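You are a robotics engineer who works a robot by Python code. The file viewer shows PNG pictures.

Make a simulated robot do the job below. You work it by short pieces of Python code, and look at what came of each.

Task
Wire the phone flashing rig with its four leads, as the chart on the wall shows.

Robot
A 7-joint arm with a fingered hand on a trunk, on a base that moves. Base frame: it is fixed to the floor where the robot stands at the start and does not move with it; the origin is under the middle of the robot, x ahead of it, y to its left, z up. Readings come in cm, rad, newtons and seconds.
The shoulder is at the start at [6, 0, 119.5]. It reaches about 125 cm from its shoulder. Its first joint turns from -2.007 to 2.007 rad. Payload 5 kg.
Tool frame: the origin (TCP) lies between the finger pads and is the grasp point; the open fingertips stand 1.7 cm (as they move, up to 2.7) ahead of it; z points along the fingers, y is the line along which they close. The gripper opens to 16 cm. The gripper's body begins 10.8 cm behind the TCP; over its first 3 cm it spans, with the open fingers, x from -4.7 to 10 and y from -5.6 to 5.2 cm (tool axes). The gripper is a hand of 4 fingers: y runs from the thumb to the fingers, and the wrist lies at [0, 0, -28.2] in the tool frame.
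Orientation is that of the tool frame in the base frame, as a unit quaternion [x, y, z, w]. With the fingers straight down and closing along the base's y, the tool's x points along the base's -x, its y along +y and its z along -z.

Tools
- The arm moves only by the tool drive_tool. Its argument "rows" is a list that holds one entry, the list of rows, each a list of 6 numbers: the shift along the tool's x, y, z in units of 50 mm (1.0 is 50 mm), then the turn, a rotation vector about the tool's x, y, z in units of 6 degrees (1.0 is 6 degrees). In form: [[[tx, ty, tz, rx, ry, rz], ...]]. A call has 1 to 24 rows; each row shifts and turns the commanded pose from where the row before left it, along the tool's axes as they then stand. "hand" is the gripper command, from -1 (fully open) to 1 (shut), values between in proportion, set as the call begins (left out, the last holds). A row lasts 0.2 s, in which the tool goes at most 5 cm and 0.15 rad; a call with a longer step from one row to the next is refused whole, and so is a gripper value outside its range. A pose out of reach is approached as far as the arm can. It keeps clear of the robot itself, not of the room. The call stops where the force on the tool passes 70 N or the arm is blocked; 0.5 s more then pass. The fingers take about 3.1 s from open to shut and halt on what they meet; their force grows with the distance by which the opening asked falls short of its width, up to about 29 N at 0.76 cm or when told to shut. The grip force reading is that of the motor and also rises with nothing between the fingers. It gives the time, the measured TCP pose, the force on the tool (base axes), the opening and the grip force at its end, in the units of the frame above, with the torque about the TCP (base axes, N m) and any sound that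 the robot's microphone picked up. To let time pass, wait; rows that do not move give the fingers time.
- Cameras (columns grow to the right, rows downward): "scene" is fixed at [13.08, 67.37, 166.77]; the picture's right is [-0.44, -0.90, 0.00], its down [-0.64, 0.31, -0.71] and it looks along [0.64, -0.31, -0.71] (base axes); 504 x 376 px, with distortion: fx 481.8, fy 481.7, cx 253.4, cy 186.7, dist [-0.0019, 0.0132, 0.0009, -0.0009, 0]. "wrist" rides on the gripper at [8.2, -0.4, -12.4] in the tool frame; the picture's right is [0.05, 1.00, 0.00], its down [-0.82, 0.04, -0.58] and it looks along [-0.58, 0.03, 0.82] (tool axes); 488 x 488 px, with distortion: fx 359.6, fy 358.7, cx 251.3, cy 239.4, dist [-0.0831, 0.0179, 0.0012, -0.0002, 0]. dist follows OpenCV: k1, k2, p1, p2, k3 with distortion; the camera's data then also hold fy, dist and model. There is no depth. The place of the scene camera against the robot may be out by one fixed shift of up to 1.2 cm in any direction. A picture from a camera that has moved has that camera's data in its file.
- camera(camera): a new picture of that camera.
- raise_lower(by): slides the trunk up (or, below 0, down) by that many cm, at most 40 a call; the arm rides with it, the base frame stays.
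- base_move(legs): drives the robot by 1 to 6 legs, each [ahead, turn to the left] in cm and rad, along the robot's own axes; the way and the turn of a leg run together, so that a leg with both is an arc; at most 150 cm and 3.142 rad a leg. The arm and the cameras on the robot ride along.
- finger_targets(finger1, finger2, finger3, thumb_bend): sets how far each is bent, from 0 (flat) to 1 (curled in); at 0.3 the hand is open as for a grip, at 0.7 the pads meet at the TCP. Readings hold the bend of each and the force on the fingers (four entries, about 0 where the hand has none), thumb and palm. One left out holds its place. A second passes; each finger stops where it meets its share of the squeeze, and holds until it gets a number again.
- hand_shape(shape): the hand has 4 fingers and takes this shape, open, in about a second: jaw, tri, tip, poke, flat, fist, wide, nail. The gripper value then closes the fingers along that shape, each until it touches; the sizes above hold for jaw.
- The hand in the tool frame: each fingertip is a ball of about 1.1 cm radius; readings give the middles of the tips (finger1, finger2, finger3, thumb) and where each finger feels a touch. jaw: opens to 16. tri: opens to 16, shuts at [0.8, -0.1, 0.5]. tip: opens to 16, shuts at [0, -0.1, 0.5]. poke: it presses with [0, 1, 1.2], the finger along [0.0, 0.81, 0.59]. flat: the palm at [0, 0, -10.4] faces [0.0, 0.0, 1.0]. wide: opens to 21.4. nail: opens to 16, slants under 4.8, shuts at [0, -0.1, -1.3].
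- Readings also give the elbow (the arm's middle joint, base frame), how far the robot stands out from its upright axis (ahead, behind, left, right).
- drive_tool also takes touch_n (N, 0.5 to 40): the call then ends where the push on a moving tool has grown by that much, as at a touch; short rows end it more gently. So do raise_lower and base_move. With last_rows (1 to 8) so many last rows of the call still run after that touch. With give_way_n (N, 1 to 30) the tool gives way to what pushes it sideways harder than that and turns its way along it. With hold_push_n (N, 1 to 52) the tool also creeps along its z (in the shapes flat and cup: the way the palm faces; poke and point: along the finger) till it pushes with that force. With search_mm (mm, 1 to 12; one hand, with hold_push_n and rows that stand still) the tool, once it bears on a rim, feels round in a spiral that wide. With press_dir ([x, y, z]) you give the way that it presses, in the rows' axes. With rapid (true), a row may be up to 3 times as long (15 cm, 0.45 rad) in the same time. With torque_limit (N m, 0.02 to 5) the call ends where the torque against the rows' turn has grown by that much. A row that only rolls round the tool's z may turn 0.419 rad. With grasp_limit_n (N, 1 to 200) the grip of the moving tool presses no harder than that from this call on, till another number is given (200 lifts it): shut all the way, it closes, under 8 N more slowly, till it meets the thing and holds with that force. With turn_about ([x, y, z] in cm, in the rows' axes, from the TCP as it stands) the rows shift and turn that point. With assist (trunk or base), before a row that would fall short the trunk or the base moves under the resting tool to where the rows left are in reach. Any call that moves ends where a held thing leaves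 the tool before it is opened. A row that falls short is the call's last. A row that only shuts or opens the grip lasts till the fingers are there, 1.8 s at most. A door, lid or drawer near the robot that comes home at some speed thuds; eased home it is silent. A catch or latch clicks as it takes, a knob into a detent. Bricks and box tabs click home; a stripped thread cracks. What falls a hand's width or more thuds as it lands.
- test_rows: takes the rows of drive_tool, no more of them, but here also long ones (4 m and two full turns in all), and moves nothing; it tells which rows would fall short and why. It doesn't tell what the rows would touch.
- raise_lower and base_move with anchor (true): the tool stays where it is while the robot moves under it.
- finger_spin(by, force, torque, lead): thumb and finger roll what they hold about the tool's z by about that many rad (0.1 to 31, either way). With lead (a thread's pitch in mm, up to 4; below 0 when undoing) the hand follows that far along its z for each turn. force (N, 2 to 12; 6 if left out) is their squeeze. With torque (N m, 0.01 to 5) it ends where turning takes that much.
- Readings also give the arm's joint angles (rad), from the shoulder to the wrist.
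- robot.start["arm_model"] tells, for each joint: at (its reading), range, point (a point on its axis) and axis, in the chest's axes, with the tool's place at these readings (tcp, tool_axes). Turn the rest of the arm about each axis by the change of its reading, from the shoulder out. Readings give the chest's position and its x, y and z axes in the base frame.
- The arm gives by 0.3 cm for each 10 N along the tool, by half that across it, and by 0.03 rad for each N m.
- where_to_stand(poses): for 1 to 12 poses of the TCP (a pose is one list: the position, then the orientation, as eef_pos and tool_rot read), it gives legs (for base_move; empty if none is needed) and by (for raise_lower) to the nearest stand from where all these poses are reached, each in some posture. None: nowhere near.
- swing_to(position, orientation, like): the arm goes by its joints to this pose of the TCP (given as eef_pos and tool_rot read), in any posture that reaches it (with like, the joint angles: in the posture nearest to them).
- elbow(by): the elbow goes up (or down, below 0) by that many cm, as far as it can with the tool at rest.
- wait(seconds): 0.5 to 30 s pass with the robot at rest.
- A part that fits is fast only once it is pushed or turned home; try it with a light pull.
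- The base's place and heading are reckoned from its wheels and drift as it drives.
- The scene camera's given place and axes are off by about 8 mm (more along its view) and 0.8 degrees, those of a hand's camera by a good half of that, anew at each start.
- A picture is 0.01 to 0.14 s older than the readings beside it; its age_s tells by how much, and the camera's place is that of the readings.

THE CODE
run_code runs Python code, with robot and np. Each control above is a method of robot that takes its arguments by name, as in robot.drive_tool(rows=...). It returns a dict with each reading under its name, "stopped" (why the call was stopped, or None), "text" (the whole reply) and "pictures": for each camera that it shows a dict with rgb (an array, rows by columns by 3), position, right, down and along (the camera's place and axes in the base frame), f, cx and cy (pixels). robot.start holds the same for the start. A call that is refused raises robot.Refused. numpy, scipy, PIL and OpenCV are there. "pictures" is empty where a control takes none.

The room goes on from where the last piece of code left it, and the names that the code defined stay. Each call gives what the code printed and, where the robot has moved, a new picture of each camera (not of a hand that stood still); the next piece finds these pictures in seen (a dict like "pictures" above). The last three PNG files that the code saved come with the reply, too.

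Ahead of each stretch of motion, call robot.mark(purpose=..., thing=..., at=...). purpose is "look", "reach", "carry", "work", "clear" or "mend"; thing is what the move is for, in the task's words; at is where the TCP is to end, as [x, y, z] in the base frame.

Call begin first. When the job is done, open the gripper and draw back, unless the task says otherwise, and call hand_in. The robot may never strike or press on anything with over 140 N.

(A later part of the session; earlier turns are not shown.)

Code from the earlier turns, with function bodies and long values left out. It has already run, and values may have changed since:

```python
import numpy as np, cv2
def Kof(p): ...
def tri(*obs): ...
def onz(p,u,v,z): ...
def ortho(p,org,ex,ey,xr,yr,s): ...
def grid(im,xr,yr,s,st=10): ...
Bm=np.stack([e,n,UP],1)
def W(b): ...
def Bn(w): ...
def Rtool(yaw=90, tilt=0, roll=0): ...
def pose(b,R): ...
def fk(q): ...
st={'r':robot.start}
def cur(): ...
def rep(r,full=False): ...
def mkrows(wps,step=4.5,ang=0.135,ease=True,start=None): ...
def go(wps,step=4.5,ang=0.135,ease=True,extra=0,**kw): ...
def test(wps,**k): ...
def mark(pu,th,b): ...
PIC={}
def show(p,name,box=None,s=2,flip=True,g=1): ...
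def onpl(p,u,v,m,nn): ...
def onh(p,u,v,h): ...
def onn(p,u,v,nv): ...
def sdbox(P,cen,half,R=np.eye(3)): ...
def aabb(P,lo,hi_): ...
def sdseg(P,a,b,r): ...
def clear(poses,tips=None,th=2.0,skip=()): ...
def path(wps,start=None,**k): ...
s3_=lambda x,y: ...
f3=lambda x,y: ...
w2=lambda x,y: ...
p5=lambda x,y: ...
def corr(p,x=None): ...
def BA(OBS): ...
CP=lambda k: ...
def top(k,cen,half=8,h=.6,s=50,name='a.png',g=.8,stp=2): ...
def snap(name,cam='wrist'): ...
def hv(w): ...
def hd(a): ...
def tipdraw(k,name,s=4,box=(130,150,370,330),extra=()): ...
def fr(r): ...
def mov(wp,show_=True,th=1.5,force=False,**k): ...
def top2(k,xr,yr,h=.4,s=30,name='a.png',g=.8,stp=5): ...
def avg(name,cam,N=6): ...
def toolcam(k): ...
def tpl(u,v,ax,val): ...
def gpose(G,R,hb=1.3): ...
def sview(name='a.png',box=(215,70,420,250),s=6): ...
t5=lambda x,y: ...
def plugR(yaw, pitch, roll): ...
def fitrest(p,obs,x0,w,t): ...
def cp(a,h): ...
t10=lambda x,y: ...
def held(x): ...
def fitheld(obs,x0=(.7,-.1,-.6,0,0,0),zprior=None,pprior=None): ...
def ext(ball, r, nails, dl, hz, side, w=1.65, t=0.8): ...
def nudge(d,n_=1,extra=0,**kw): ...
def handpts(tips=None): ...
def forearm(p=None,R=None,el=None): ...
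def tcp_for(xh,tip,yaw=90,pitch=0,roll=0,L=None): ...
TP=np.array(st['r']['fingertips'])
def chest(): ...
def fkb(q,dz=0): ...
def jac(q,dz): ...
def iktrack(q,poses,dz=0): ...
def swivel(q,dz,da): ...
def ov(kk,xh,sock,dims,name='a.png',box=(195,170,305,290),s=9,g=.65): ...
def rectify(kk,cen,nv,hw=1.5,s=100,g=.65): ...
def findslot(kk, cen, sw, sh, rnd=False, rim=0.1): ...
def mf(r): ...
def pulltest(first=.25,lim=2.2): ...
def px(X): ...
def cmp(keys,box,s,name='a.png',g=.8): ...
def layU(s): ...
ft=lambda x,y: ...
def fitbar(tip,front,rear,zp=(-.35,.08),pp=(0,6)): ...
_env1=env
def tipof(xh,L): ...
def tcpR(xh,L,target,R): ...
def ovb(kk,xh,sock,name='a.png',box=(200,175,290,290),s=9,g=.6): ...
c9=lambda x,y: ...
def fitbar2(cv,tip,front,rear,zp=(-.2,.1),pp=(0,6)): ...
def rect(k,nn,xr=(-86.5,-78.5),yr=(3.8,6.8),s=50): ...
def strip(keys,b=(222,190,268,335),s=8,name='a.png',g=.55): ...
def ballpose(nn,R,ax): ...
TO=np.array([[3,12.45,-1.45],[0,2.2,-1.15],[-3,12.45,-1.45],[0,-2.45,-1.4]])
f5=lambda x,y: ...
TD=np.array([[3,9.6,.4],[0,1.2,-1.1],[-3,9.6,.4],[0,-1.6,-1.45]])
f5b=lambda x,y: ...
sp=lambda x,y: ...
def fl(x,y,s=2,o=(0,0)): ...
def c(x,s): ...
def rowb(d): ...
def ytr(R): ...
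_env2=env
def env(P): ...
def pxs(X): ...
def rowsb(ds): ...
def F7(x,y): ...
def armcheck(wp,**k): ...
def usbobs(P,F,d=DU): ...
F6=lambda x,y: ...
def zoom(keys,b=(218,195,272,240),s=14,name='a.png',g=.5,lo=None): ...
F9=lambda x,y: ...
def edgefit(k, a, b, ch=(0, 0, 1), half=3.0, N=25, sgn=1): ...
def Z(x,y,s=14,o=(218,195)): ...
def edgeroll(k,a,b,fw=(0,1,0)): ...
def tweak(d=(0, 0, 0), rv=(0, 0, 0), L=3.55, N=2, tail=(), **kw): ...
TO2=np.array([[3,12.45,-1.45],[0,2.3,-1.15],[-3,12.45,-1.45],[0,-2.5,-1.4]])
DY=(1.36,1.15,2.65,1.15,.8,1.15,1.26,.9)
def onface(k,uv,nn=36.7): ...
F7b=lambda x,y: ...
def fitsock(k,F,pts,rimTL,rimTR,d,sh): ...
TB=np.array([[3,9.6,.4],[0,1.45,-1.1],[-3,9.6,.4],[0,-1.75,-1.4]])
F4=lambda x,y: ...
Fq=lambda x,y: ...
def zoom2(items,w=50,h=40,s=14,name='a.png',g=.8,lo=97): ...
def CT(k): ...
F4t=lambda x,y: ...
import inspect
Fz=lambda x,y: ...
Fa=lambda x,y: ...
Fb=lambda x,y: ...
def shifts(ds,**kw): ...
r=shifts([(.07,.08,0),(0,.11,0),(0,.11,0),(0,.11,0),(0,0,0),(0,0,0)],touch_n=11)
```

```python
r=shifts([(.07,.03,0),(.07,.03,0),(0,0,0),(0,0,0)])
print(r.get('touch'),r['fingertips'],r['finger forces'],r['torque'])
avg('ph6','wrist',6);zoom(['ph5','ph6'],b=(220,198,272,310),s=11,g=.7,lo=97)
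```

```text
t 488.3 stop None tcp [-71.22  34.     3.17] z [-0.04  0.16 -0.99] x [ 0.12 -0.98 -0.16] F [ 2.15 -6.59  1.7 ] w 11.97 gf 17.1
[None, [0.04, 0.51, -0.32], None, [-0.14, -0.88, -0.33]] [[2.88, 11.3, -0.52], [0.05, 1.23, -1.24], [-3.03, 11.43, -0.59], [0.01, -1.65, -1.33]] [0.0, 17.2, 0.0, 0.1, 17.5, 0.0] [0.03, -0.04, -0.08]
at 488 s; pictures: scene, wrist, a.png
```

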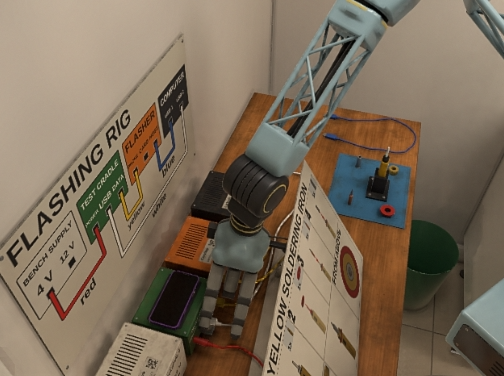

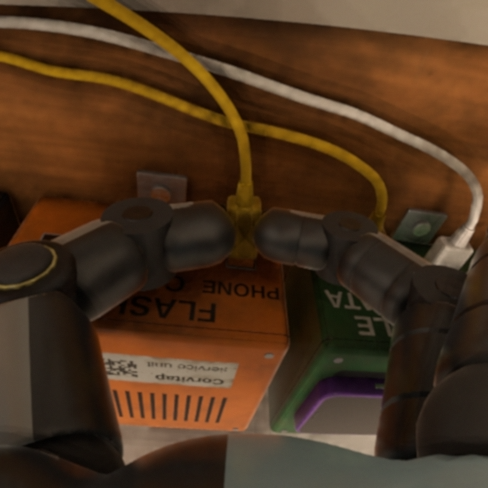

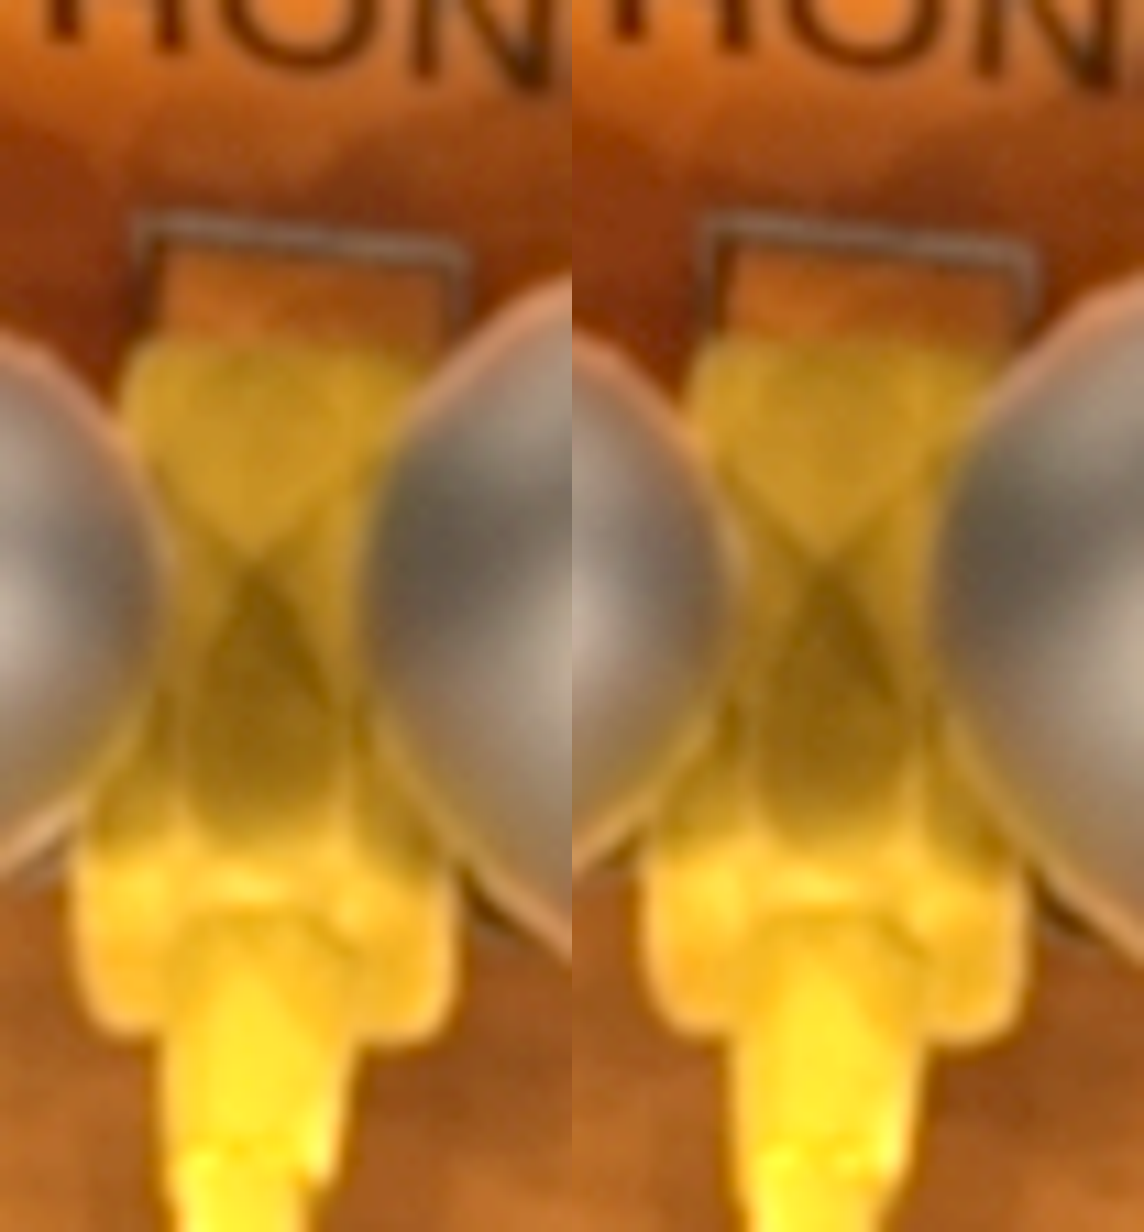

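```python
ks=list(PIC);print(len(ks),ks[-70:])
for k in ks[-70:]:
    if 'tcp' in PIC[k]: print(k,PIC[k]['tcp'][0],ytr(PIC[k]['tcp'][1]),[x for x in PIC[k] if x not in('rgb','position','right','down','along','f','cx','cy','tcp','fy','dist','model','age_s')])
print(TP,TD,TO,TO2,TB)
```

```text
196 ['r34', 'w1', 'w2', 'w3', 'w4', 'w5', 'w6', 'w7', 'w8', 'w9', 'w10', 'w11', 'w12', 'w13', 'w14', 'w15', 'y7', 'y8', 'y9', 'y10', 'y11', 'y12', 'y13', 'y14', 'y15', 'y16', 'y17', 'y18', 'y19', 'y20', 'y21', 'y22', 'y23', 'y24', 'y25', 'y26', 'y27', 'y28', 'y29', 'y30', 'y31', 'y32', 'y33', 'y34', 'y35', 'y36', 'y37', 'y38', 'y40', 'y41', 'y42', 'y43', 'y44', 'y45', 'y46', 'y47', 'y48', 'y49', 'y50', 'y51', 'y52', 'y53', 'y54', 'ph0', 'ph1', 'ph2', 'ph3', 'ph4', 'ph5', 'ph6']
r34 [-98.2   34.65   3.07] [90.06 -0.98  3.18] []
w1 [-59.84  34.22   8.14] [98.85 -2.07  3.18] []
w2 [-58.41  31.6    1.93] [97.29  3.16  2.63] []
w3 [-58.43  31.94  -0.1 ] [97.29  3.16  2.63] []
w4 [-58.65  31.99   0.41] [97.21  3.12  3.55] []
w5 [-81.09  32.52   2.8 ] [93.14  0.19 35.16] []
w6 [-81.5   33.54   2.99] [91.56  3.05 38.16] []
w7 [-81.54  34.1    2.84] [91.56  3.05 38.16] []
w8 [-81.54  34.34   3.04] [91.43  3.   38.18] []
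w9 [-81.54  34.34   3.04] [91.43  3.   38.18] []
w10 [-81.32  34.1    3.13] [91.39  3.05 38.  ] []
w11 [-81.56  34.11   3.08] [91.06  3.12 35.82] []
w12 [-81.64  34.4    3.01] [91.06  3.12 35.82] []
w13 [-81.66  35.02   3.09] [90.85  2.94 35.86] []
w14 [-81.64  35.     3.12] [91.04  3.22 35.75] []
w15 [-81.6   34.98   3.15] [91.04  3.22 35.75] []
y7 [-76.94  32.97   3.3 ] [94.87 10.51  2.42] []
y8 [-76.99  33.39   3.47] [94.91 10.63  0.04] []
y9 [-76.93  33.81   3.45] [95.11 10.47 -0.03] []
y10 [-76.9   34.59   3.48] [97.27 10.21  0.03] []
y11 [-76.93  34.61   3.47] [97.43 10.21  0.02] []
y12 [-77.12  32.73   1.92] [94.33  2.25 22.12] []
y13 [-77.07  32.98   1.73] [94.16  2.16 22.01] []
y14 [-77.44  32.78   2.  ] [94.16  2.16 22.01] []
y15 [-77.49  33.31   1.96] [94.17  2.21 22.11] []
y16 [-77.36  33.03   1.95] [94.03  2.03 22.07] []
y17 [-39.94  30.21  17.99] [80.46 -1.79  2.91] []
y18 [-28.24  29.93   2.8 ] [18.71  9.77  1.5 ] []
y19 [-28.25  30.53   0.18] [18.97  9.86  1.62] []
y20 [-28.04  30.59   0.31] [18.82  9.98  2.71] []
y21 [-70.33  32.41   4.35] [94.5  -1.14  4.75] []
y22 [-71.27  32.47   4.61] [95.02 -0.91  5.17] []
y23 [-71.36  32.59   4.26] [95.02 -0.91  5.17] []
y24 [-68.42  32.4    5.54] [95.02 -1.01  4.96] []
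y25 [-60.86  32.3    1.28] [88.82  0.12 19.72] []
y26 [-60.86  32.31   1.29] [88.82  0.12 19.72] []
y27 [-77.72  33.     3.46] [94.39  0.96 21.82] []
y28 [-77.94  33.08   1.66] [94.41  1.01 21.92] []
y29 [-78.01  33.23   1.63] [94.41  1.01 21.92] []
y30 [-77.72  33.16   1.78] [95.7   0.95 21.81] []
y31 [-77.66  33.52   1.81] [95.81  1.28 21.93] []
y32 [-77.66  33.52   1.81] [95.81  1.28 21.93] []
y33 [-77.5   33.48   1.61] [96.3   1.38 21.9 ] []
y34 [-77.39  32.88   1.64] [95.49  0.96 21.93] []
y35 [-77.35  32.79   1.71] [95.75  1.22 21.81] []
y36 [-64.59  32.51   3.27] [111.4    4.78   6.19] []
y37 [-64.7   32.9    0.22] [112.82   7.11   4.55] []
y38 [-65.5   32.1    0.28] [112.92   7.02   4.61] []
y40 [-63.6   32.29   2.13] [108.45   4.61   4.4 ] []
y41 [-63.6   32.29   2.13] [108.45   4.61   4.4 ] []
y42 [-65.78  32.81   0.11] [112.88   7.22   3.91] []
y43 [-66.04  31.92   0.28] [113.02   7.03   3.62] []
y44 [-65.85  32.09   0.18] [119.05   7.18   4.14] []
y45 [-66.59  32.2    0.43] [119.23   7.06   4.52] []
y46 [-43.26  33.1    2.49] [102.83   7.19   2.6 ] []
y47 [-43.31  33.12   1.03] [98.06  7.74  7.11] []
y48 [-43.64  32.81   0.42] [91.75  9.18  3.01] []
y49 [-43.75  32.84   0.47] [91.93  9.02  3.45] []
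y50 [-62.    33.02   4.78] [96.88 -1.96  4.47] []
y51 [-61.93  32.81   4.84] [96.88 -1.91  4.58] []
y52 [-61.93  32.81   4.83] [96.88 -1.91  4.58] []
y53 [-61.93  32.81   4.83] [96.88 -1.91  4.58] []
y54 [-71.53  32.56   5.02] [95.99  0.11  5.08] []
ph0 [-71.53  32.56   5.02] [95.99  0.11  5.08] []
ph1 [-71.16  32.98   3.03] [96.57  9.15  2.83] []
ph2 [-71.35  33.49   2.94] [96.67  9.4   2.05] []
ph3 [-71.13  33.89   2.85] [97.13  9.51  1.44] []
ph4 [-71.34  33.83   3.2 ] [96.61  9.19  1.39] []
ph5 [-71.25  33.96   3.2 ] [96.97  9.19  1.36] []
ph6 [-71.22  34.     3.17] [96.97  9.35  1.41] []
[[ 3.   12.3  -1.4 ]
 [ 0.04  1.44 -1.04]
 [-3.   12.3  -1.4 ]
 [-0.04 -1.7  -1.53]] [[ 3.    9.6   0.4 ]
 [ 0.    1.2  -1.1 ]
 [-3.    9.6   0.4 ]
 [ 0.   -1.6  -1.45]] [[ 3.   12.45 -1.45]
 [ 0.    2.2  -1.15]
 [-3.   12.45 -1.45]
 [ 0.   -2.45 -1.4 ]] [[ 3.   12.45 -1.45]
 [ 0.    2.3  -1.15]
 [-3.   12.45 -1.45]
 [ 0.   -2.5  -1.4 ]] [[ 3.    9.6   0.4 ]
 [ 0.    1.45 -1.1 ]
 [-3.    9.6   0.4 ]
 [ 0.   -1.75 -1.4 ]]
at 488 s; pictures: none, as the robot has not moved
```

```python
mark('work','yellow plug in PHONE: let go to press it home from behind',cur()[0]+[0,-.2,0])
r=shifts([(0,-.14,0),(0,0,0),(0,0,0),(0,0,0)],hand=hv(2.3))
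print(r.get('touch'),r['fingertips'],r['finger forces'])
avg('ph7','wrist',6);strip(['ph6','ph7'],(190,170,300,335),6,g=.65)
```

```text
t 489.6 stop None tcp [-71.27  34.3    3.21] z [-0.05  0.16 -0.99] x [ 0.12 -0.98 -0.16] F [-0.29 -0.27  0.4 ] w 2.1 gf 0.0
None [[3.07, 12.05, -1.22], [0.04, 2.27, -1.23], [-3.02, 11.76, -0.87], [0.0, -2.48, -1.36]] [0.0, 0.0, 0.0, 0.0, 0.1, 0.0]
at 490 s; pictures: scene, wrist, a.png
```

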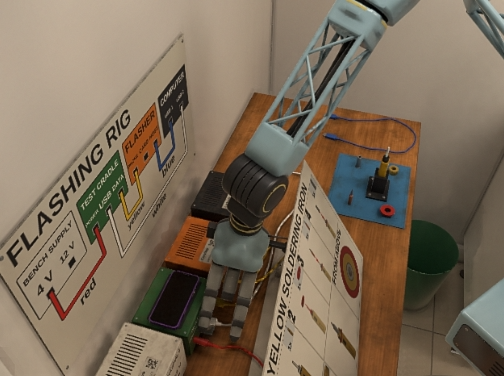

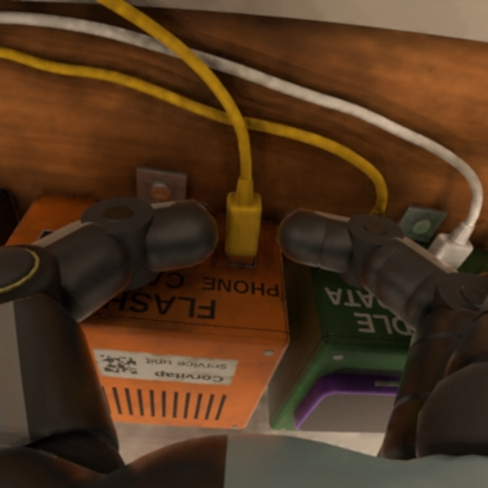

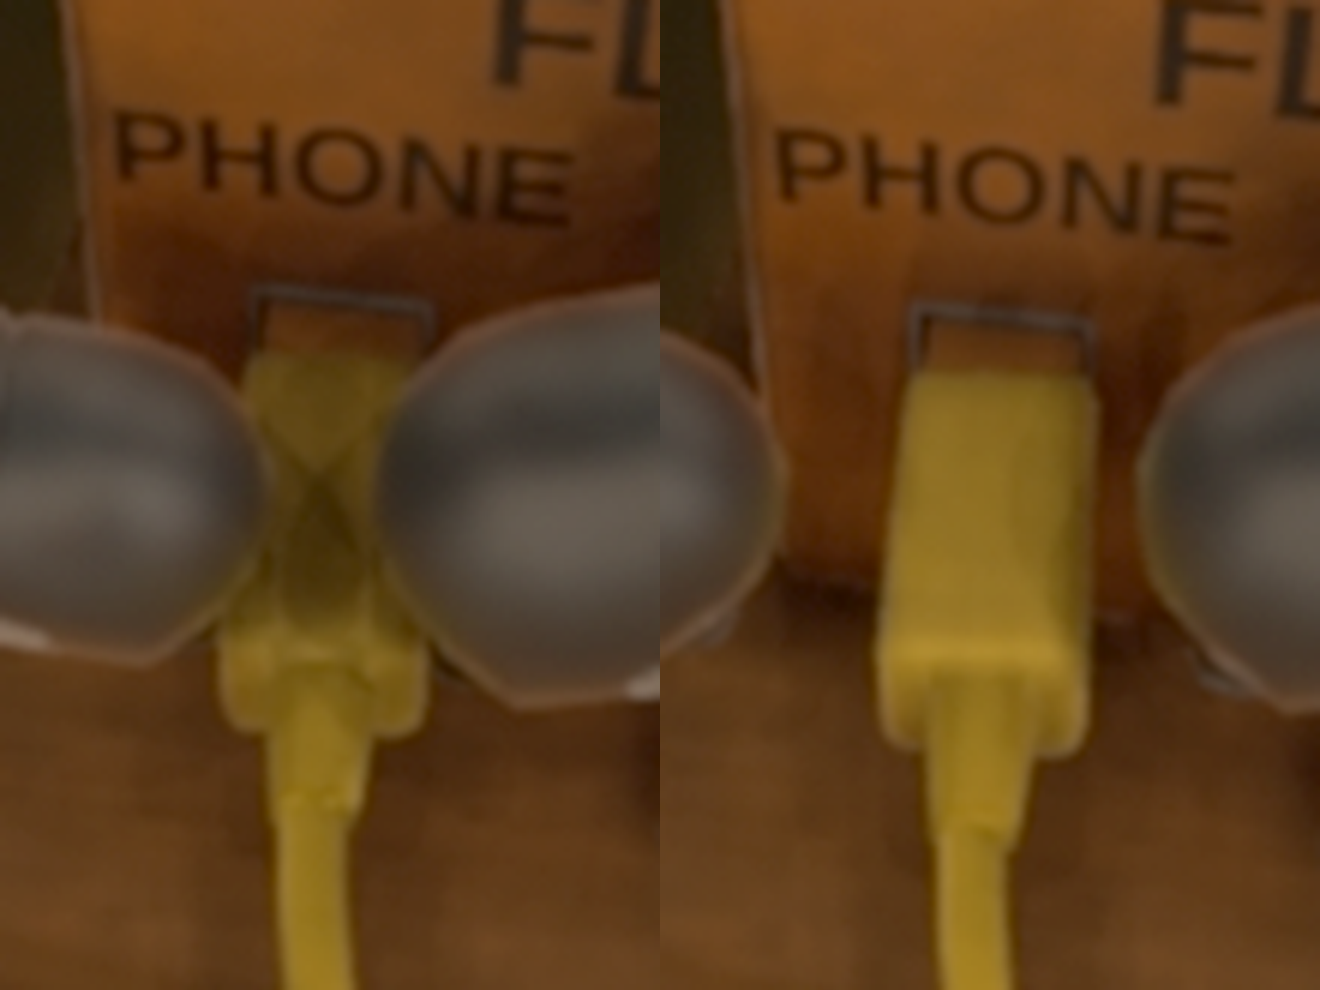

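```python
S_,o_,R_=fitsock('ph7',F6,dict(fTL=(905,370),fTR=(1095,380),rTL=(880,645),rTR=(1090,660),rBL=(887,748),rBR=(1082,762)),(908,298),(1100,318),DY,.9)
print(robot.wait.__doc__)
Rs=Rtool(94.5,2,22)
ax=o_-R_[:,0]*.8
ps=ballpose(o_[1]-.8,Rs,ax);print(ax,ps)
p,R=cur()
Rm=Rtool(96.5,8,9);pm=ballpose(o_[1]-.3,Rm,o_+[.05,0,.7]);print(pm)
for tips,nm in((TO2,'open'),):
    print(nm,clear(path([(pm,Rm),(ps,Rs)],step=1.),tips=tips))
print('closed',clear([(ps,Rs),(ps+[-.3,.9,.1],Rs)],tips=TB),clear([(ps,Rs),(ps+[-.3,.9,.1],Rs)],tips=TP))
print(armcheck([(pm,Rm),(ps,Rs)]))
```

```text
slot [-71.32  36.7    3.13] yaw,pitch,gap [96.75  0.57  0.7   0.01 -0.01] rear [-70.92  33.37   3.09] rms 0.5243916268097556
None
[-70.82  32.58   3.09] [-71.43  32.57   1.98]
[-71.23  33.21   2.59]
open {'cradle': (0.15, 'f3', 0), 'flasher': (0.88, 'th', 0), 'pPOWER': (1.16, 'f3', 0), 'pUSB': (1.74, 'f3', 0), 'pDATA': (0.43, 'f2', 0), 'strut': (-1.06, 'cam', 14), 'table': (0.92, 'th', 15)}
closed {'strut': (-1.06, 'cam', 0), 'cradle': (-0.3, 'f3', 1), 'table': (1.2, 'th', 0), 'pUSB': (0.78, 'f3', 0), 'pDATA': (1.16, 'f2', 1), 'flasher': (1.29, 'th', 1)} {'strut': (-1.06, 'cam', 0), 'cradle': (0.21, 'f3', 1), 'table': (1.34, 'th', 0), 'pDATA': (1.13, 'f2', 1), 'flasher': (1.3, 'th', 1)}
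([3.5, 2.9, 1.9, 1.1, 0.8], array([ 0.3 ,  1.25,  1.05,  1.96, -1.06,  0.71, -1.03]), array([-34.3,   4.1,  53.4]))
at 490 s; pictures: none, as the robot has not moved
```

```python
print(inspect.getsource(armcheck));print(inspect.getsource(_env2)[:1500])
res=[]
for yw in(90,92,94,96,98,100):
  for ti in(-4,-2,0,2,5,8):
    for ro in(0,4,8,11,14,17,20):
        Rs=Rtool(yw,ti,ro);ps=ballpose(o_[1]-.8,Rs,ax);pe=ballpose(o_[1]-.8+.85,Rs,np.array([S_[0],0,3.1]))
        c1=clear([(ps,Rs)],tips=TB,th=3);c2=clear([(ps,Rs),(pe,Rs)],tips=TP,th=3);c3=clear([(ps,Rs)],tips=TO2,th=3)
        al={**{k+'B':v for k,v in c1.items()},**{k+'P':v for k,v in c2.items()},**{k+'O':v for k,v in c3.items()}}
        m=min(al.items(),key=lambda kv:kv[1][0]);res.append((m[1][0],yw,ti,ro,m[0],sorted([(v[0],k,v[1]) for k,v in al.items()])[:4]))
res.sort(key=lambda x:-x[0])
for x in res[:14]: print(x)
```

```text
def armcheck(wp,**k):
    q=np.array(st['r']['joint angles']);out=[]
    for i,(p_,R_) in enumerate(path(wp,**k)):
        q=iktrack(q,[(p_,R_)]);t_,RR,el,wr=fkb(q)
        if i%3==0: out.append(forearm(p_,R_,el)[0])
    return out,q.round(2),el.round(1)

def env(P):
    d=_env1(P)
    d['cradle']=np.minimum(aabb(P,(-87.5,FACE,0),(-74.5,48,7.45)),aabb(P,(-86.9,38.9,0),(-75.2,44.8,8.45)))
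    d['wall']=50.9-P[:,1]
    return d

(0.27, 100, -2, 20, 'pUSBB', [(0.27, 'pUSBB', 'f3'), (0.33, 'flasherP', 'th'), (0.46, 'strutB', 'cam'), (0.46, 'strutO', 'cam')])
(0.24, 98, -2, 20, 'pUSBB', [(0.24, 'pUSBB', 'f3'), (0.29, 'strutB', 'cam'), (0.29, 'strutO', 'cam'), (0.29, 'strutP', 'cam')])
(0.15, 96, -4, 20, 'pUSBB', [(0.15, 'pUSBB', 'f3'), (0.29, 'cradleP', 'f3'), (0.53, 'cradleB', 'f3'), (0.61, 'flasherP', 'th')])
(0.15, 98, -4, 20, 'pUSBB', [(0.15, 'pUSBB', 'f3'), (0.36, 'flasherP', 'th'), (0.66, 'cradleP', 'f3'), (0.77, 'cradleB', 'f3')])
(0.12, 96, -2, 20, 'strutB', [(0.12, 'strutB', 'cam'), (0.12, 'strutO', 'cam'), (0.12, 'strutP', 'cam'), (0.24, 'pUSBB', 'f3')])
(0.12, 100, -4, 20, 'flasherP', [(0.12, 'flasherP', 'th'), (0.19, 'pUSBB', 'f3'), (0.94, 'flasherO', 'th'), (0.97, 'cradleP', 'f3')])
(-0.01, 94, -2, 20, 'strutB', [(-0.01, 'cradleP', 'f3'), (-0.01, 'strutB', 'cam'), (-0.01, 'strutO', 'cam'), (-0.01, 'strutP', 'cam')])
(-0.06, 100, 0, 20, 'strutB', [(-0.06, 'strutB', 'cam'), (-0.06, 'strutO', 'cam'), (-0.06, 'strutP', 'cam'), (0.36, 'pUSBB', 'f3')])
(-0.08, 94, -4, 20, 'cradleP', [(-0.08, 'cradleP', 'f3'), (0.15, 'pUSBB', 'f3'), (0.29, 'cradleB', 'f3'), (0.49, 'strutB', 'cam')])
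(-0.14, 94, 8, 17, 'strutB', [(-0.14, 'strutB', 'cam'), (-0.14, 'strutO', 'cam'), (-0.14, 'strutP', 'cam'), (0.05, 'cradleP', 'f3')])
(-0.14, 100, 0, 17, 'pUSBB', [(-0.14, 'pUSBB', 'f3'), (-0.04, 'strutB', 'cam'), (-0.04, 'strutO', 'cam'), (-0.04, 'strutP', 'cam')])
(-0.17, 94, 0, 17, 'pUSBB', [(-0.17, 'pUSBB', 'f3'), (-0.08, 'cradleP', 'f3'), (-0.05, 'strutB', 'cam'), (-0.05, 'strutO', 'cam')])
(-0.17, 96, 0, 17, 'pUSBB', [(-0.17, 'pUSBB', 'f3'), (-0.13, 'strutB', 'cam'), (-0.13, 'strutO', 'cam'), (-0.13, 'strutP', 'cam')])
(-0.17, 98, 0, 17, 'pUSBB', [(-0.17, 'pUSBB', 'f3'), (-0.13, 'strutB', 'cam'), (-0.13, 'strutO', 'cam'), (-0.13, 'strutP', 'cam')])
at 490 s; pictures: none, as the robot has not moved
```

```python
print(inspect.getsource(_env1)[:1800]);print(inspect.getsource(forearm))
res=[]
q_=np.array(st['r']['joint angles'])
for yw in(88,91,94,97,100,103):
  for ti in(-8,-5,-2,2,6,10,14,18):
    for ro in(8,12,16,20,24,28,32,36,40,44):
        Rs=Rtool(yw,ti,ro);ps=ballpose(o_[1]-.8,Rs,ax);pe=ballpose(o_[1]-.8+.85,Rs,np.array([S_[0],0,3.1]))
        c1=clear([(ps,Rs)],tips=TB,th=3);c2=clear([(ps,Rs),(pe,Rs)],tips=TP,th=3);c3=clear([(ps,Rs)],tips=TO2,th=3)
        al={**{k+'B':v for k,v in c1.items()},**{k+'P':v for k,v in c2.items()},**{k+'O':v for k,v in c3.items()}}
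        m=min(al.items(),key=lambda kv:kv[1][0]);res.append((m[1][0],yw,ti,ro,sorted([(v[0],k,v[1]) for k,v in al.items()])[:4]))
res.sort(key=lambda x:-x[0])
for x in res[:16]:
    Rs=Rtool(*x[1:4]);ps=ballpose(o_[1]-.8,Rs,ax);print(x,armcheck([(ps,Rs)])[0][-1])
```

```text
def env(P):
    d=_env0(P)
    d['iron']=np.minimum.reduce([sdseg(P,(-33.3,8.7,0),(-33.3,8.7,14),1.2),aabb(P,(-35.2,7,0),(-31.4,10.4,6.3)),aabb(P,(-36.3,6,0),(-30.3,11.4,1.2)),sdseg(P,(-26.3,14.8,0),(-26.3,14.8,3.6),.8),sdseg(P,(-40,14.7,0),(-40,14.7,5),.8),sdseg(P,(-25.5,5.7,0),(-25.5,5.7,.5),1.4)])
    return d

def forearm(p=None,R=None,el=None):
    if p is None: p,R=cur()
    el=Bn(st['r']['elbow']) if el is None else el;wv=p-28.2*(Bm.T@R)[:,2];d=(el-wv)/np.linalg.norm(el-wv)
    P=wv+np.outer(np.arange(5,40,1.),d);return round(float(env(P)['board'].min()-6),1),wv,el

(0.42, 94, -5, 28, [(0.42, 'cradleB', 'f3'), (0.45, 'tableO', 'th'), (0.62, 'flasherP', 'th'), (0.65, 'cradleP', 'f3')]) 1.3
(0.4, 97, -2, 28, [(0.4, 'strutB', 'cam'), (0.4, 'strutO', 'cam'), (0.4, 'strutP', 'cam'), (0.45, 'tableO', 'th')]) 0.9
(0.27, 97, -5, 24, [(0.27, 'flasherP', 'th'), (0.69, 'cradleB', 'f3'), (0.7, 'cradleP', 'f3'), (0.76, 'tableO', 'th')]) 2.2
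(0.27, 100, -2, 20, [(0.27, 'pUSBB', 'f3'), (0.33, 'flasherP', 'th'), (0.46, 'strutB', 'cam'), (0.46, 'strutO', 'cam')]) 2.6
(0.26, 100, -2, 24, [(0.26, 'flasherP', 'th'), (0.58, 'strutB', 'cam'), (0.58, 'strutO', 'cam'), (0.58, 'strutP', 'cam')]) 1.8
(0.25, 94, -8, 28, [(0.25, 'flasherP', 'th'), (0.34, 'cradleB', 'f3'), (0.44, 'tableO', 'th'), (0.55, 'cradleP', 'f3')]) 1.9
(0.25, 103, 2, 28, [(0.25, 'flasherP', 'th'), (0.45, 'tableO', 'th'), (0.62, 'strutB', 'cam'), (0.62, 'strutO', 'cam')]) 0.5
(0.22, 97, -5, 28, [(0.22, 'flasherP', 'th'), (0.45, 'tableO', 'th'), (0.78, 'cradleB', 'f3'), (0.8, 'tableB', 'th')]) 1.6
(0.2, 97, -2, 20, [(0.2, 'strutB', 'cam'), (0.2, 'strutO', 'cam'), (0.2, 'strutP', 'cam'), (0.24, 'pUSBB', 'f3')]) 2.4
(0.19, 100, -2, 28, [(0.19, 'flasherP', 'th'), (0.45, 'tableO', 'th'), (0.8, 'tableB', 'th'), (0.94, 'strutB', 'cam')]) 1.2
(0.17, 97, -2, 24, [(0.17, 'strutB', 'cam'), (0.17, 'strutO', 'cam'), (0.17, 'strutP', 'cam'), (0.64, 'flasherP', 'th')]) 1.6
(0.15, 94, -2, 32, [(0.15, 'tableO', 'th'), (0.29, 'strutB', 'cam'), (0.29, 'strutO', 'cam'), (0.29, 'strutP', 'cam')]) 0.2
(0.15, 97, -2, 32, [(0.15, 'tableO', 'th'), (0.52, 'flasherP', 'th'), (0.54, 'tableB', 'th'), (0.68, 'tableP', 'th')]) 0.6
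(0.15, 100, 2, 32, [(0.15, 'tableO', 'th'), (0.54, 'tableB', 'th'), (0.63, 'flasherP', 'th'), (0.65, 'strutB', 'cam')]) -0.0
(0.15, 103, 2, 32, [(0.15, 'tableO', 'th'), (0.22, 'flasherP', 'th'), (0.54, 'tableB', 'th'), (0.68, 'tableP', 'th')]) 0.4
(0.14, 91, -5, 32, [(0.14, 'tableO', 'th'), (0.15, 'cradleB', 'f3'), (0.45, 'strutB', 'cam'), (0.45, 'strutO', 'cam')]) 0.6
at 490 s; pictures: none, as the robot has not moved
```

```python
for yw,ti,ro in((96,-3.5,25),(95.5,-4,26),(96.5,-3,26),(95,-4,25)):
    Rs=Rtool(yw,ti,ro);ps=ballpose(o_[1]-.8,Rs,ax);pe=ballpose(o_[1]-.8+.85,Rs,np.array([S_[0],0,3.1]))
    print(yw,ti,ro,ps,'B',clear([(ps,Rs)],tips=TB,th=1.2),'P',clear([(ps,Rs),(pe,Rs)],tips=TP,th=1.2))
Rs=Rtool(95.5,-4,26);ps=ballpose(o_[1]-.8,Rs,ax)
R1=Rtool(97,3,4);p1=ballpose(33.1,R1,np.array([-70.95,0,4.0]))
R2=Rtool(96.5,-3,14);p2=ballpose(32.6,R2,np.array([-70.85,0,3.5]))
print(p1,p2,'ball now',cur()[0]+Bm.T@cur()[1]@[0,-.15,-1.25])
print(clear(path([(p1,R1),(p2,R2),(ps,Rs)],step=1.),tips=TO2),armcheck([(p1,R1),(p2,R2),(ps,Rs)]))
```

```text
96 -3.5 25 [-71.48  32.43   2.02] B {'strut': (0.46, 'cam', 0), 'cradle': (0.66, 'f3', 0), 'table': (1.0, 'th', 0), 'pUSB': (1.02, 'f3', 0)} P {'strut': (0.46, 'cam', 0), 'table': (1.14, 'th', 0), 'cradle': (0.61, 'f3', 1), 'flasher': (0.56, 'th', 1), 'pDATA': (1.17, 'f2', 1)}
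95.5 -4 26 [-71.49  32.42   2.03] B {'strut': (0.56, 'cam', 0), 'cradle': (0.59, 'f3', 0), 'table': (0.93, 'th', 0), 'pUSB': (1.16, 'f3', 0)} P {'strut': (0.56, 'cam', 0), 'table': (1.07, 'th', 0), 'cradle': (0.62, 'f3', 1), 'flasher': (0.56, 'th', 1)}
96.5 -3 26 [-71.49  32.43   2.03] B {'strut': (0.43, 'cam', 0), 'cradle': (0.74, 'f3', 0), 'table': (0.93, 'th', 0)} P {'strut': (0.43, 'cam', 0), 'table': (1.07, 'th', 0), 'cradle': (0.81, 'f3', 1), 'flasher': (0.55, 'th', 1)}
95 -4 25 [-71.48  32.43   2.02] B {'strut': (0.47, 'cam', 0), 'cradle': (0.52, 'f3', 0), 'table': (1.0, 'th', 0), 'pUSB': (1.0, 'f3', 0)} P {'strut': (0.47, 'cam', 0), 'cradle': (0.43, 'f3', 1), 'table': (1.13, 'th', 0), 'flasher': (0.63, 'th', 1), 'pDATA': (1.14, 'f2', 1)}
[-71.19  33.14   2.77] [-71.29  32.48   2.33] ball now [-71.07  34.13   4.44]
{'cradle': (0.15, 'f3', 0), 'flasher': (0.88, 'th', 0), 'pPOWER': (1.09, 'f3', 6), 'pUSB': (1.49, 'f3', 6), 'pDATA': (0.43, 'f2', 0), 'strut': (0.5, 'cam', 16), 'table': (0.6, 'th', 18)} ([3.5, 3.7, 3.9, 3.8, 2.3, 1.5], array([ 0.31,  1.32,  1.09,  1.87, -0.93,  0.86, -1.19]), array([-33.7,   4.6,  50.1]))
at 490 s; pictures: none, as the robot has not moved
```

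```python
mark('reach','yellow plug in PHONE',ps)
r=go([(p1,R1),(p2,R2),(ps,Rs)],step=1.,ang=.09,touch_n=3)
print(r.get('touch'),r['fingertips'],r['finger forces'])
avg('ph8','wrist',6);show(PIC['ph8'],'a.png',box=(140,150,360,350),s=5,g=.65)
```

```text
t 491.5 stop None tcp [-71.56  32.42   2.09] z [-0.42 -0.11 -0.9 ] x [ 0.13 -0.99  0.07] F [ 0.24  0.63 -0.2 ] w 2.35 gf 0.0
None [[3.01, 12.43, -1.45], [-0.05, 2.22, -1.1], [-3.13, 12.51, -1.43], [0.0, -2.48, -1.36]] [0.0, 0.1, 0.0, 0.0, 0.0, 0.0]
at 492 s; pictures: scene, wrist, a.png
```

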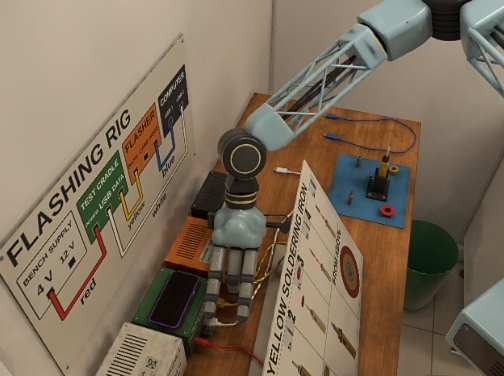

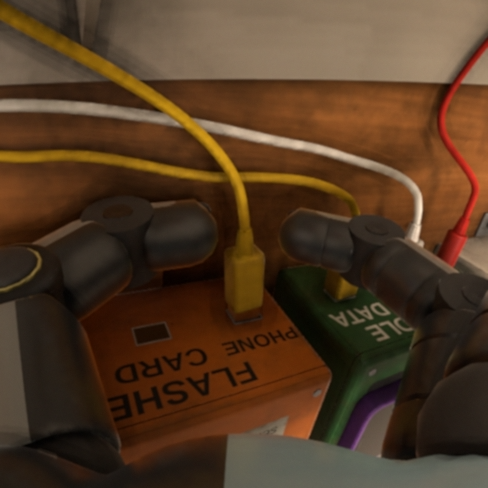

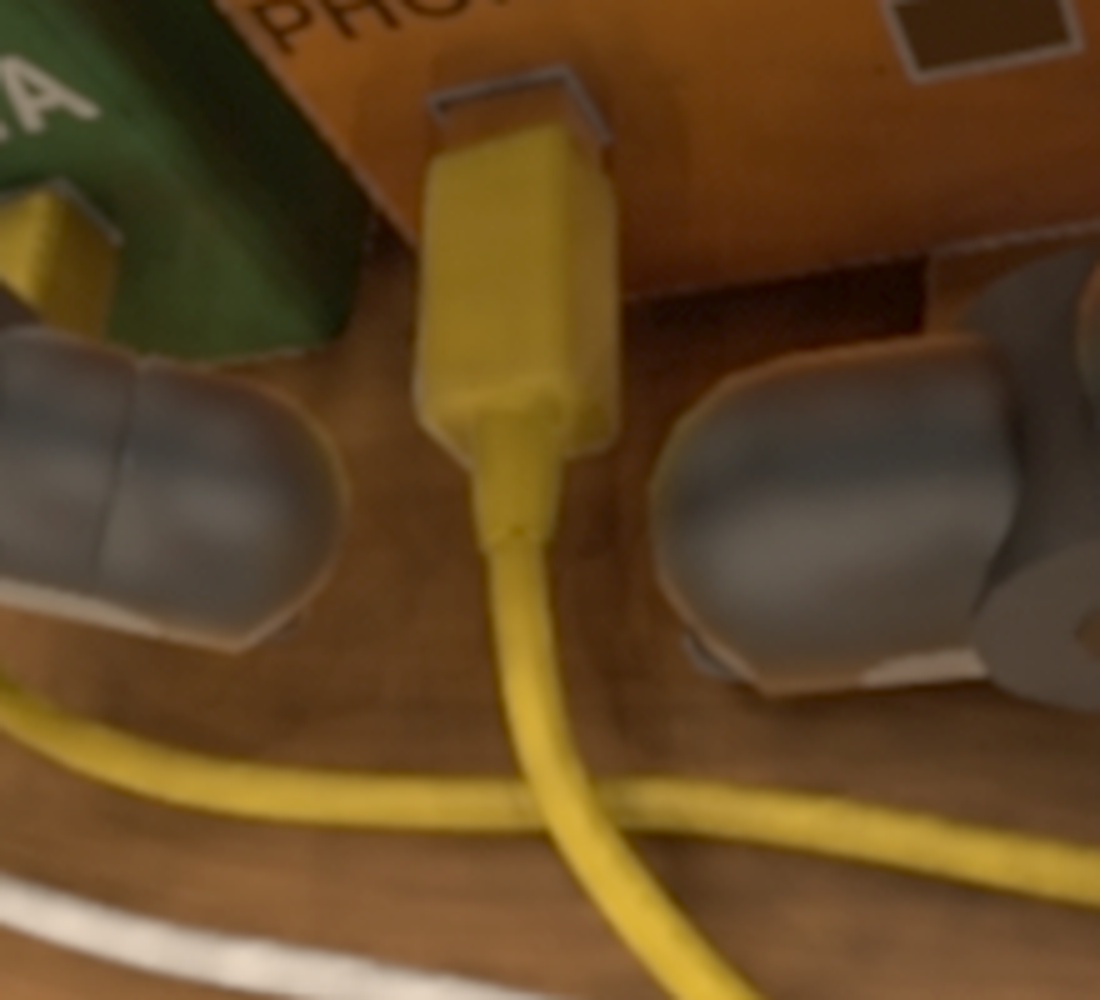

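```python
F5=lambda x,y:(487-(140+x/5-.5),487-(150+y/5-.5))
S2,o2,R2_=fitsock('ph8',F5,dict(fTL=(428,158),fTR=(563,118),rTL=(414,405),rTR=(560,380),rBR=(620,448)),(428,98),(567,62),DY,.9)
p,R=cur();print('rear in tool',(Bm.T@R).T@(o2-p),'ball',p+Bm.T@R@[0,-.15,-1.25])
strip(['y12','y13','y14','y15','ph8'],(200,150,300,300),4,g=.6)
```

```text
slot [-71.46  36.7    2.91] yaw,pitch,gap [95.69  2.61  0.62  0.01 -0.01] rear [-71.13  33.44   2.75] rms 0.6912535468512472
rear in tool [-0.92 -0.18 -0.9 ] ball [-70.89  32.58   3.15]
at 492 s; pictures: a.png
```

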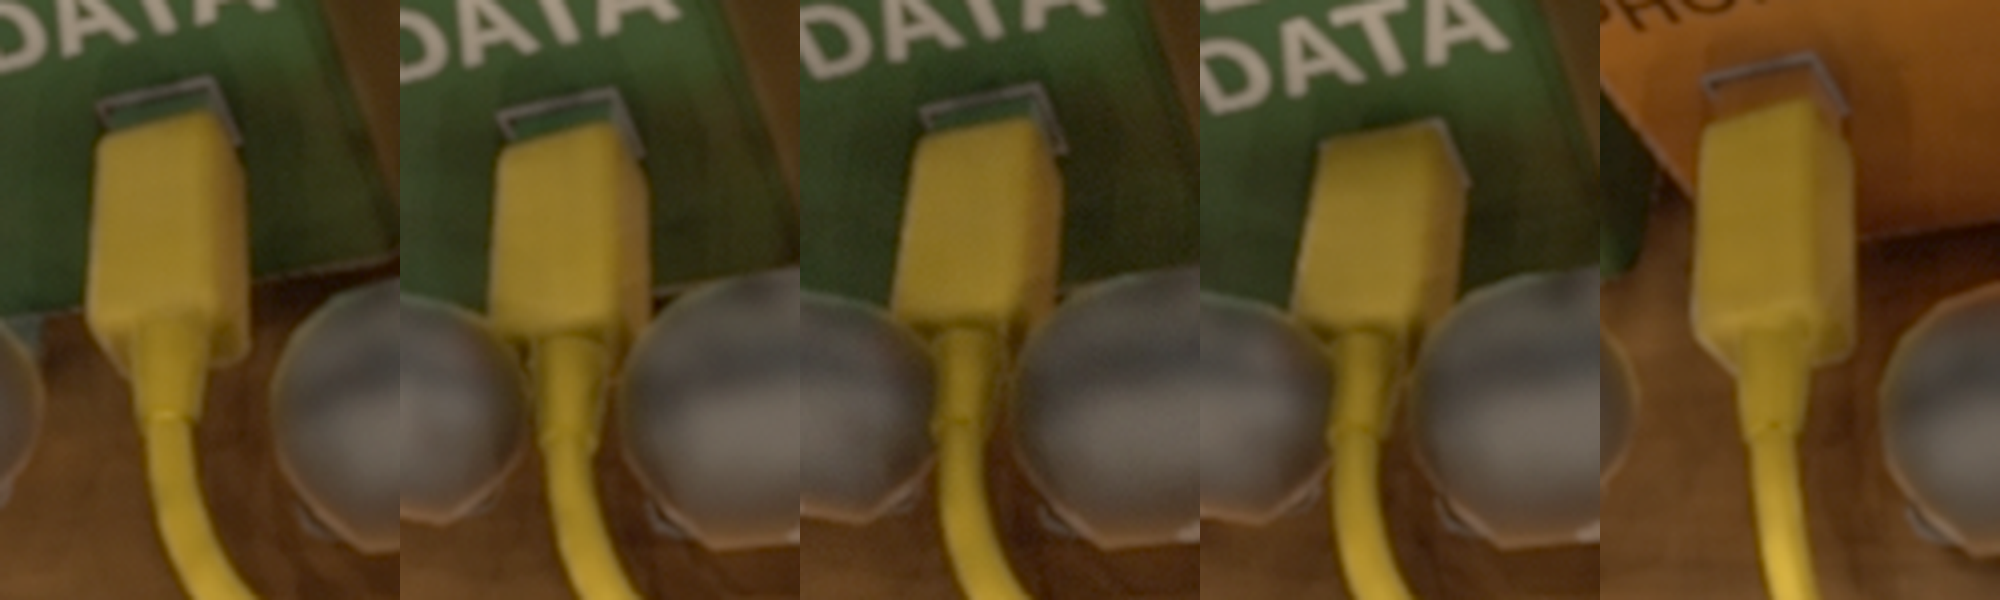

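```python
mark('work','yellow plug into PHONE',cur()[0]+[-.3,.9,0])
r=shifts([(-.02,.1,-.14),(0,0,0),(0,0,0),(0,0,0),(0,0,0)],hand=1,grasp_limit_n=14)
print(r.get('touch'),r['fingertips'],r['finger forces'])
r=robot.finger_targets(finger1=0,finger3=0);rep(r);print(r.get('touch'),r['fingertips'],r['finger forces'])
avg('ph9','wrist',6);strip(['y13','y14','ph8','ph9'],(200,150,300,300),5,g=.6)
```

```text
t 493.0 stop None tcp [-71.39  32.28   1.82] z [-0.43 -0.12 -0.9 ] x [ 0.13 -0.99  0.07] F [ 0.29 -3.41 -0.2 ] w 0.45 gf 13.8
[None, [-0.44, 0.43, -1.45], None, [-0.87, -0.94, -1.45]] [[2.97, 11.9, -1.04], [0.01, 1.03, -1.29], [-2.95, 11.93, -0.98], [0.04, -1.56, -1.56]] [0.0, 7.0, 0.0, 0.1, 6.7, 0.1]
t 493.9 stop None tcp [-71.39  32.25   1.81] z [-0.42 -0.11 -0.9 ] x [ 0.13 -0.99  0.07] F [-0.06 -3.46  0.1 ] w 12.15 gf 9.2
[None, [-0.24, 0.18, -1.59], None, [-0.57, -0.83, -1.6]] [[3.05, 11.81, -0.82], [0.02, 0.87, -1.33], [-3.02, 12.56, -1.64], [0.04, -1.56, -1.56]] [0.1, 9.3, 0.1, 0.1, 8.6, 0.1]
at 494 s; pictures: scene, wrist, a.png
```

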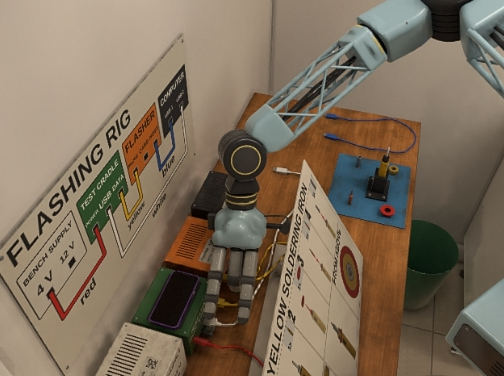

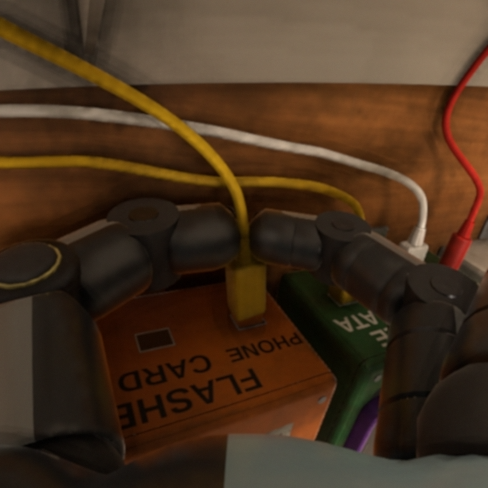

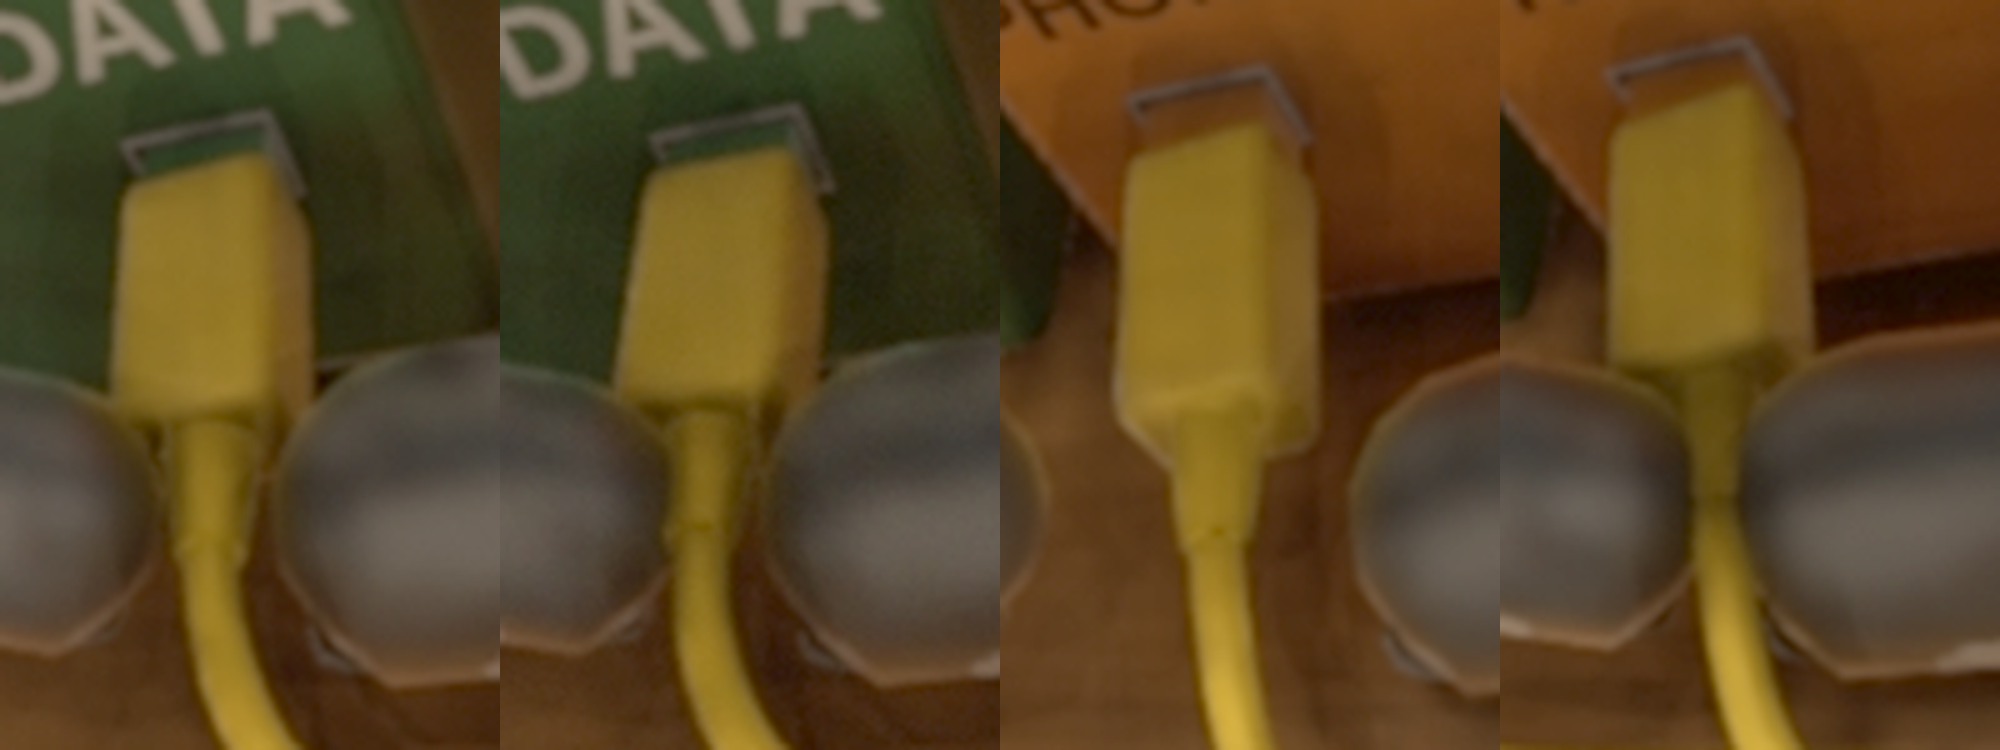

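```python
G5=lambda i:(lambda x,y:(487-(200+(x-500*i)/5-.5),487-(150+y/5-.5)))
S2,o2,R2_=fitsock('ph9',G5(3),dict(fTL=(1613,123),fTR=(1745,80),rTL=(1608,368),rTR=(1762,340)),(1603,72),(1748,36),DY,.9)
fitsock('y13',G5(0),dict(fTL=(125,187),fTR=(262,150),rTL=(110,420),rTR=(265,410)),(120,143),(270,110),DY,.9)
fitsock('y14',G5(1),dict(fTL=(647,172),fTR=(788,147),rTL=(615,408),rTR=(765,400)),(650,135),(803,104),DY,.9)
p,R=cur();print('ball',p+Bm.T@R@[0,-.3,-1.45])
```

```text
slot [-71.32  36.7    2.9 ] yaw,pitch,gap [98.09  4.08  0.48  0.02 -0.02] rear [-70.86  33.61   2.67] rms 0.9244098831179763
slot [-76.89  36.7    3.1 ] yaw,pitch,gap [93.57  5.3   0.41  0.01 -0.01] rear [-76.7   33.66   2.8 ] rms 1.2728867038754954
slot [-76.99  36.7    2.95] yaw,pitch,gap [88.93  4.32  0.41 -0.01 -0.  ] rear [-77.05  33.65   2.72] rms 0.8678377851602966
ball [-70.5   32.44   2.98]
at 494 s; pictures: none, as the robot has not moved
```

```python
print(clear(path([(cur()[0]+[-.5,.05,.18],None),(cur()[0]+[-.5,1.1,.18],None)],step=.3)))
r=shifts([(-.17,.02,.06)]*3+[(0,0,0)]*2,touch_n=6)
print(r.get('touch'),r['fingertips'],r['finger forces'])
avg('ph10','wrist',6);strip(['y14','y15','ph9','ph10'],(200,150,300,300),5,g=.6)
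```

```text
{'strut': (0.39, 'cam', 5), 'cradle': (0.67, 'f3', 21), 'flasher': (0.47, 'th', 21), 'table': (0.96, 'th', 0), 'pDATA': (1.64, 'f2', 21)}
t 495.4 stop None tcp [-71.69  32.25   1.91] z [-0.42 -0.11 -0.9 ] x [ 0.12 -0.99  0.07] F [ 3.47 -5.51 -0.3 ] w 12.46 gf 10.5
[None, [-0.09, 0.04, -1.64], None, [-0.72, -0.91, -1.48]] [[3.05, 12.09, -1.1], [0.02, 0.87, -1.33], [-3.02, 12.56, -1.64], [0.04, -1.56, -1.56]] [0.0, 7.4, 0.0, 0.0, 14.1, 0.0]
at 495 s; pictures: scene, wrist, a.png
```

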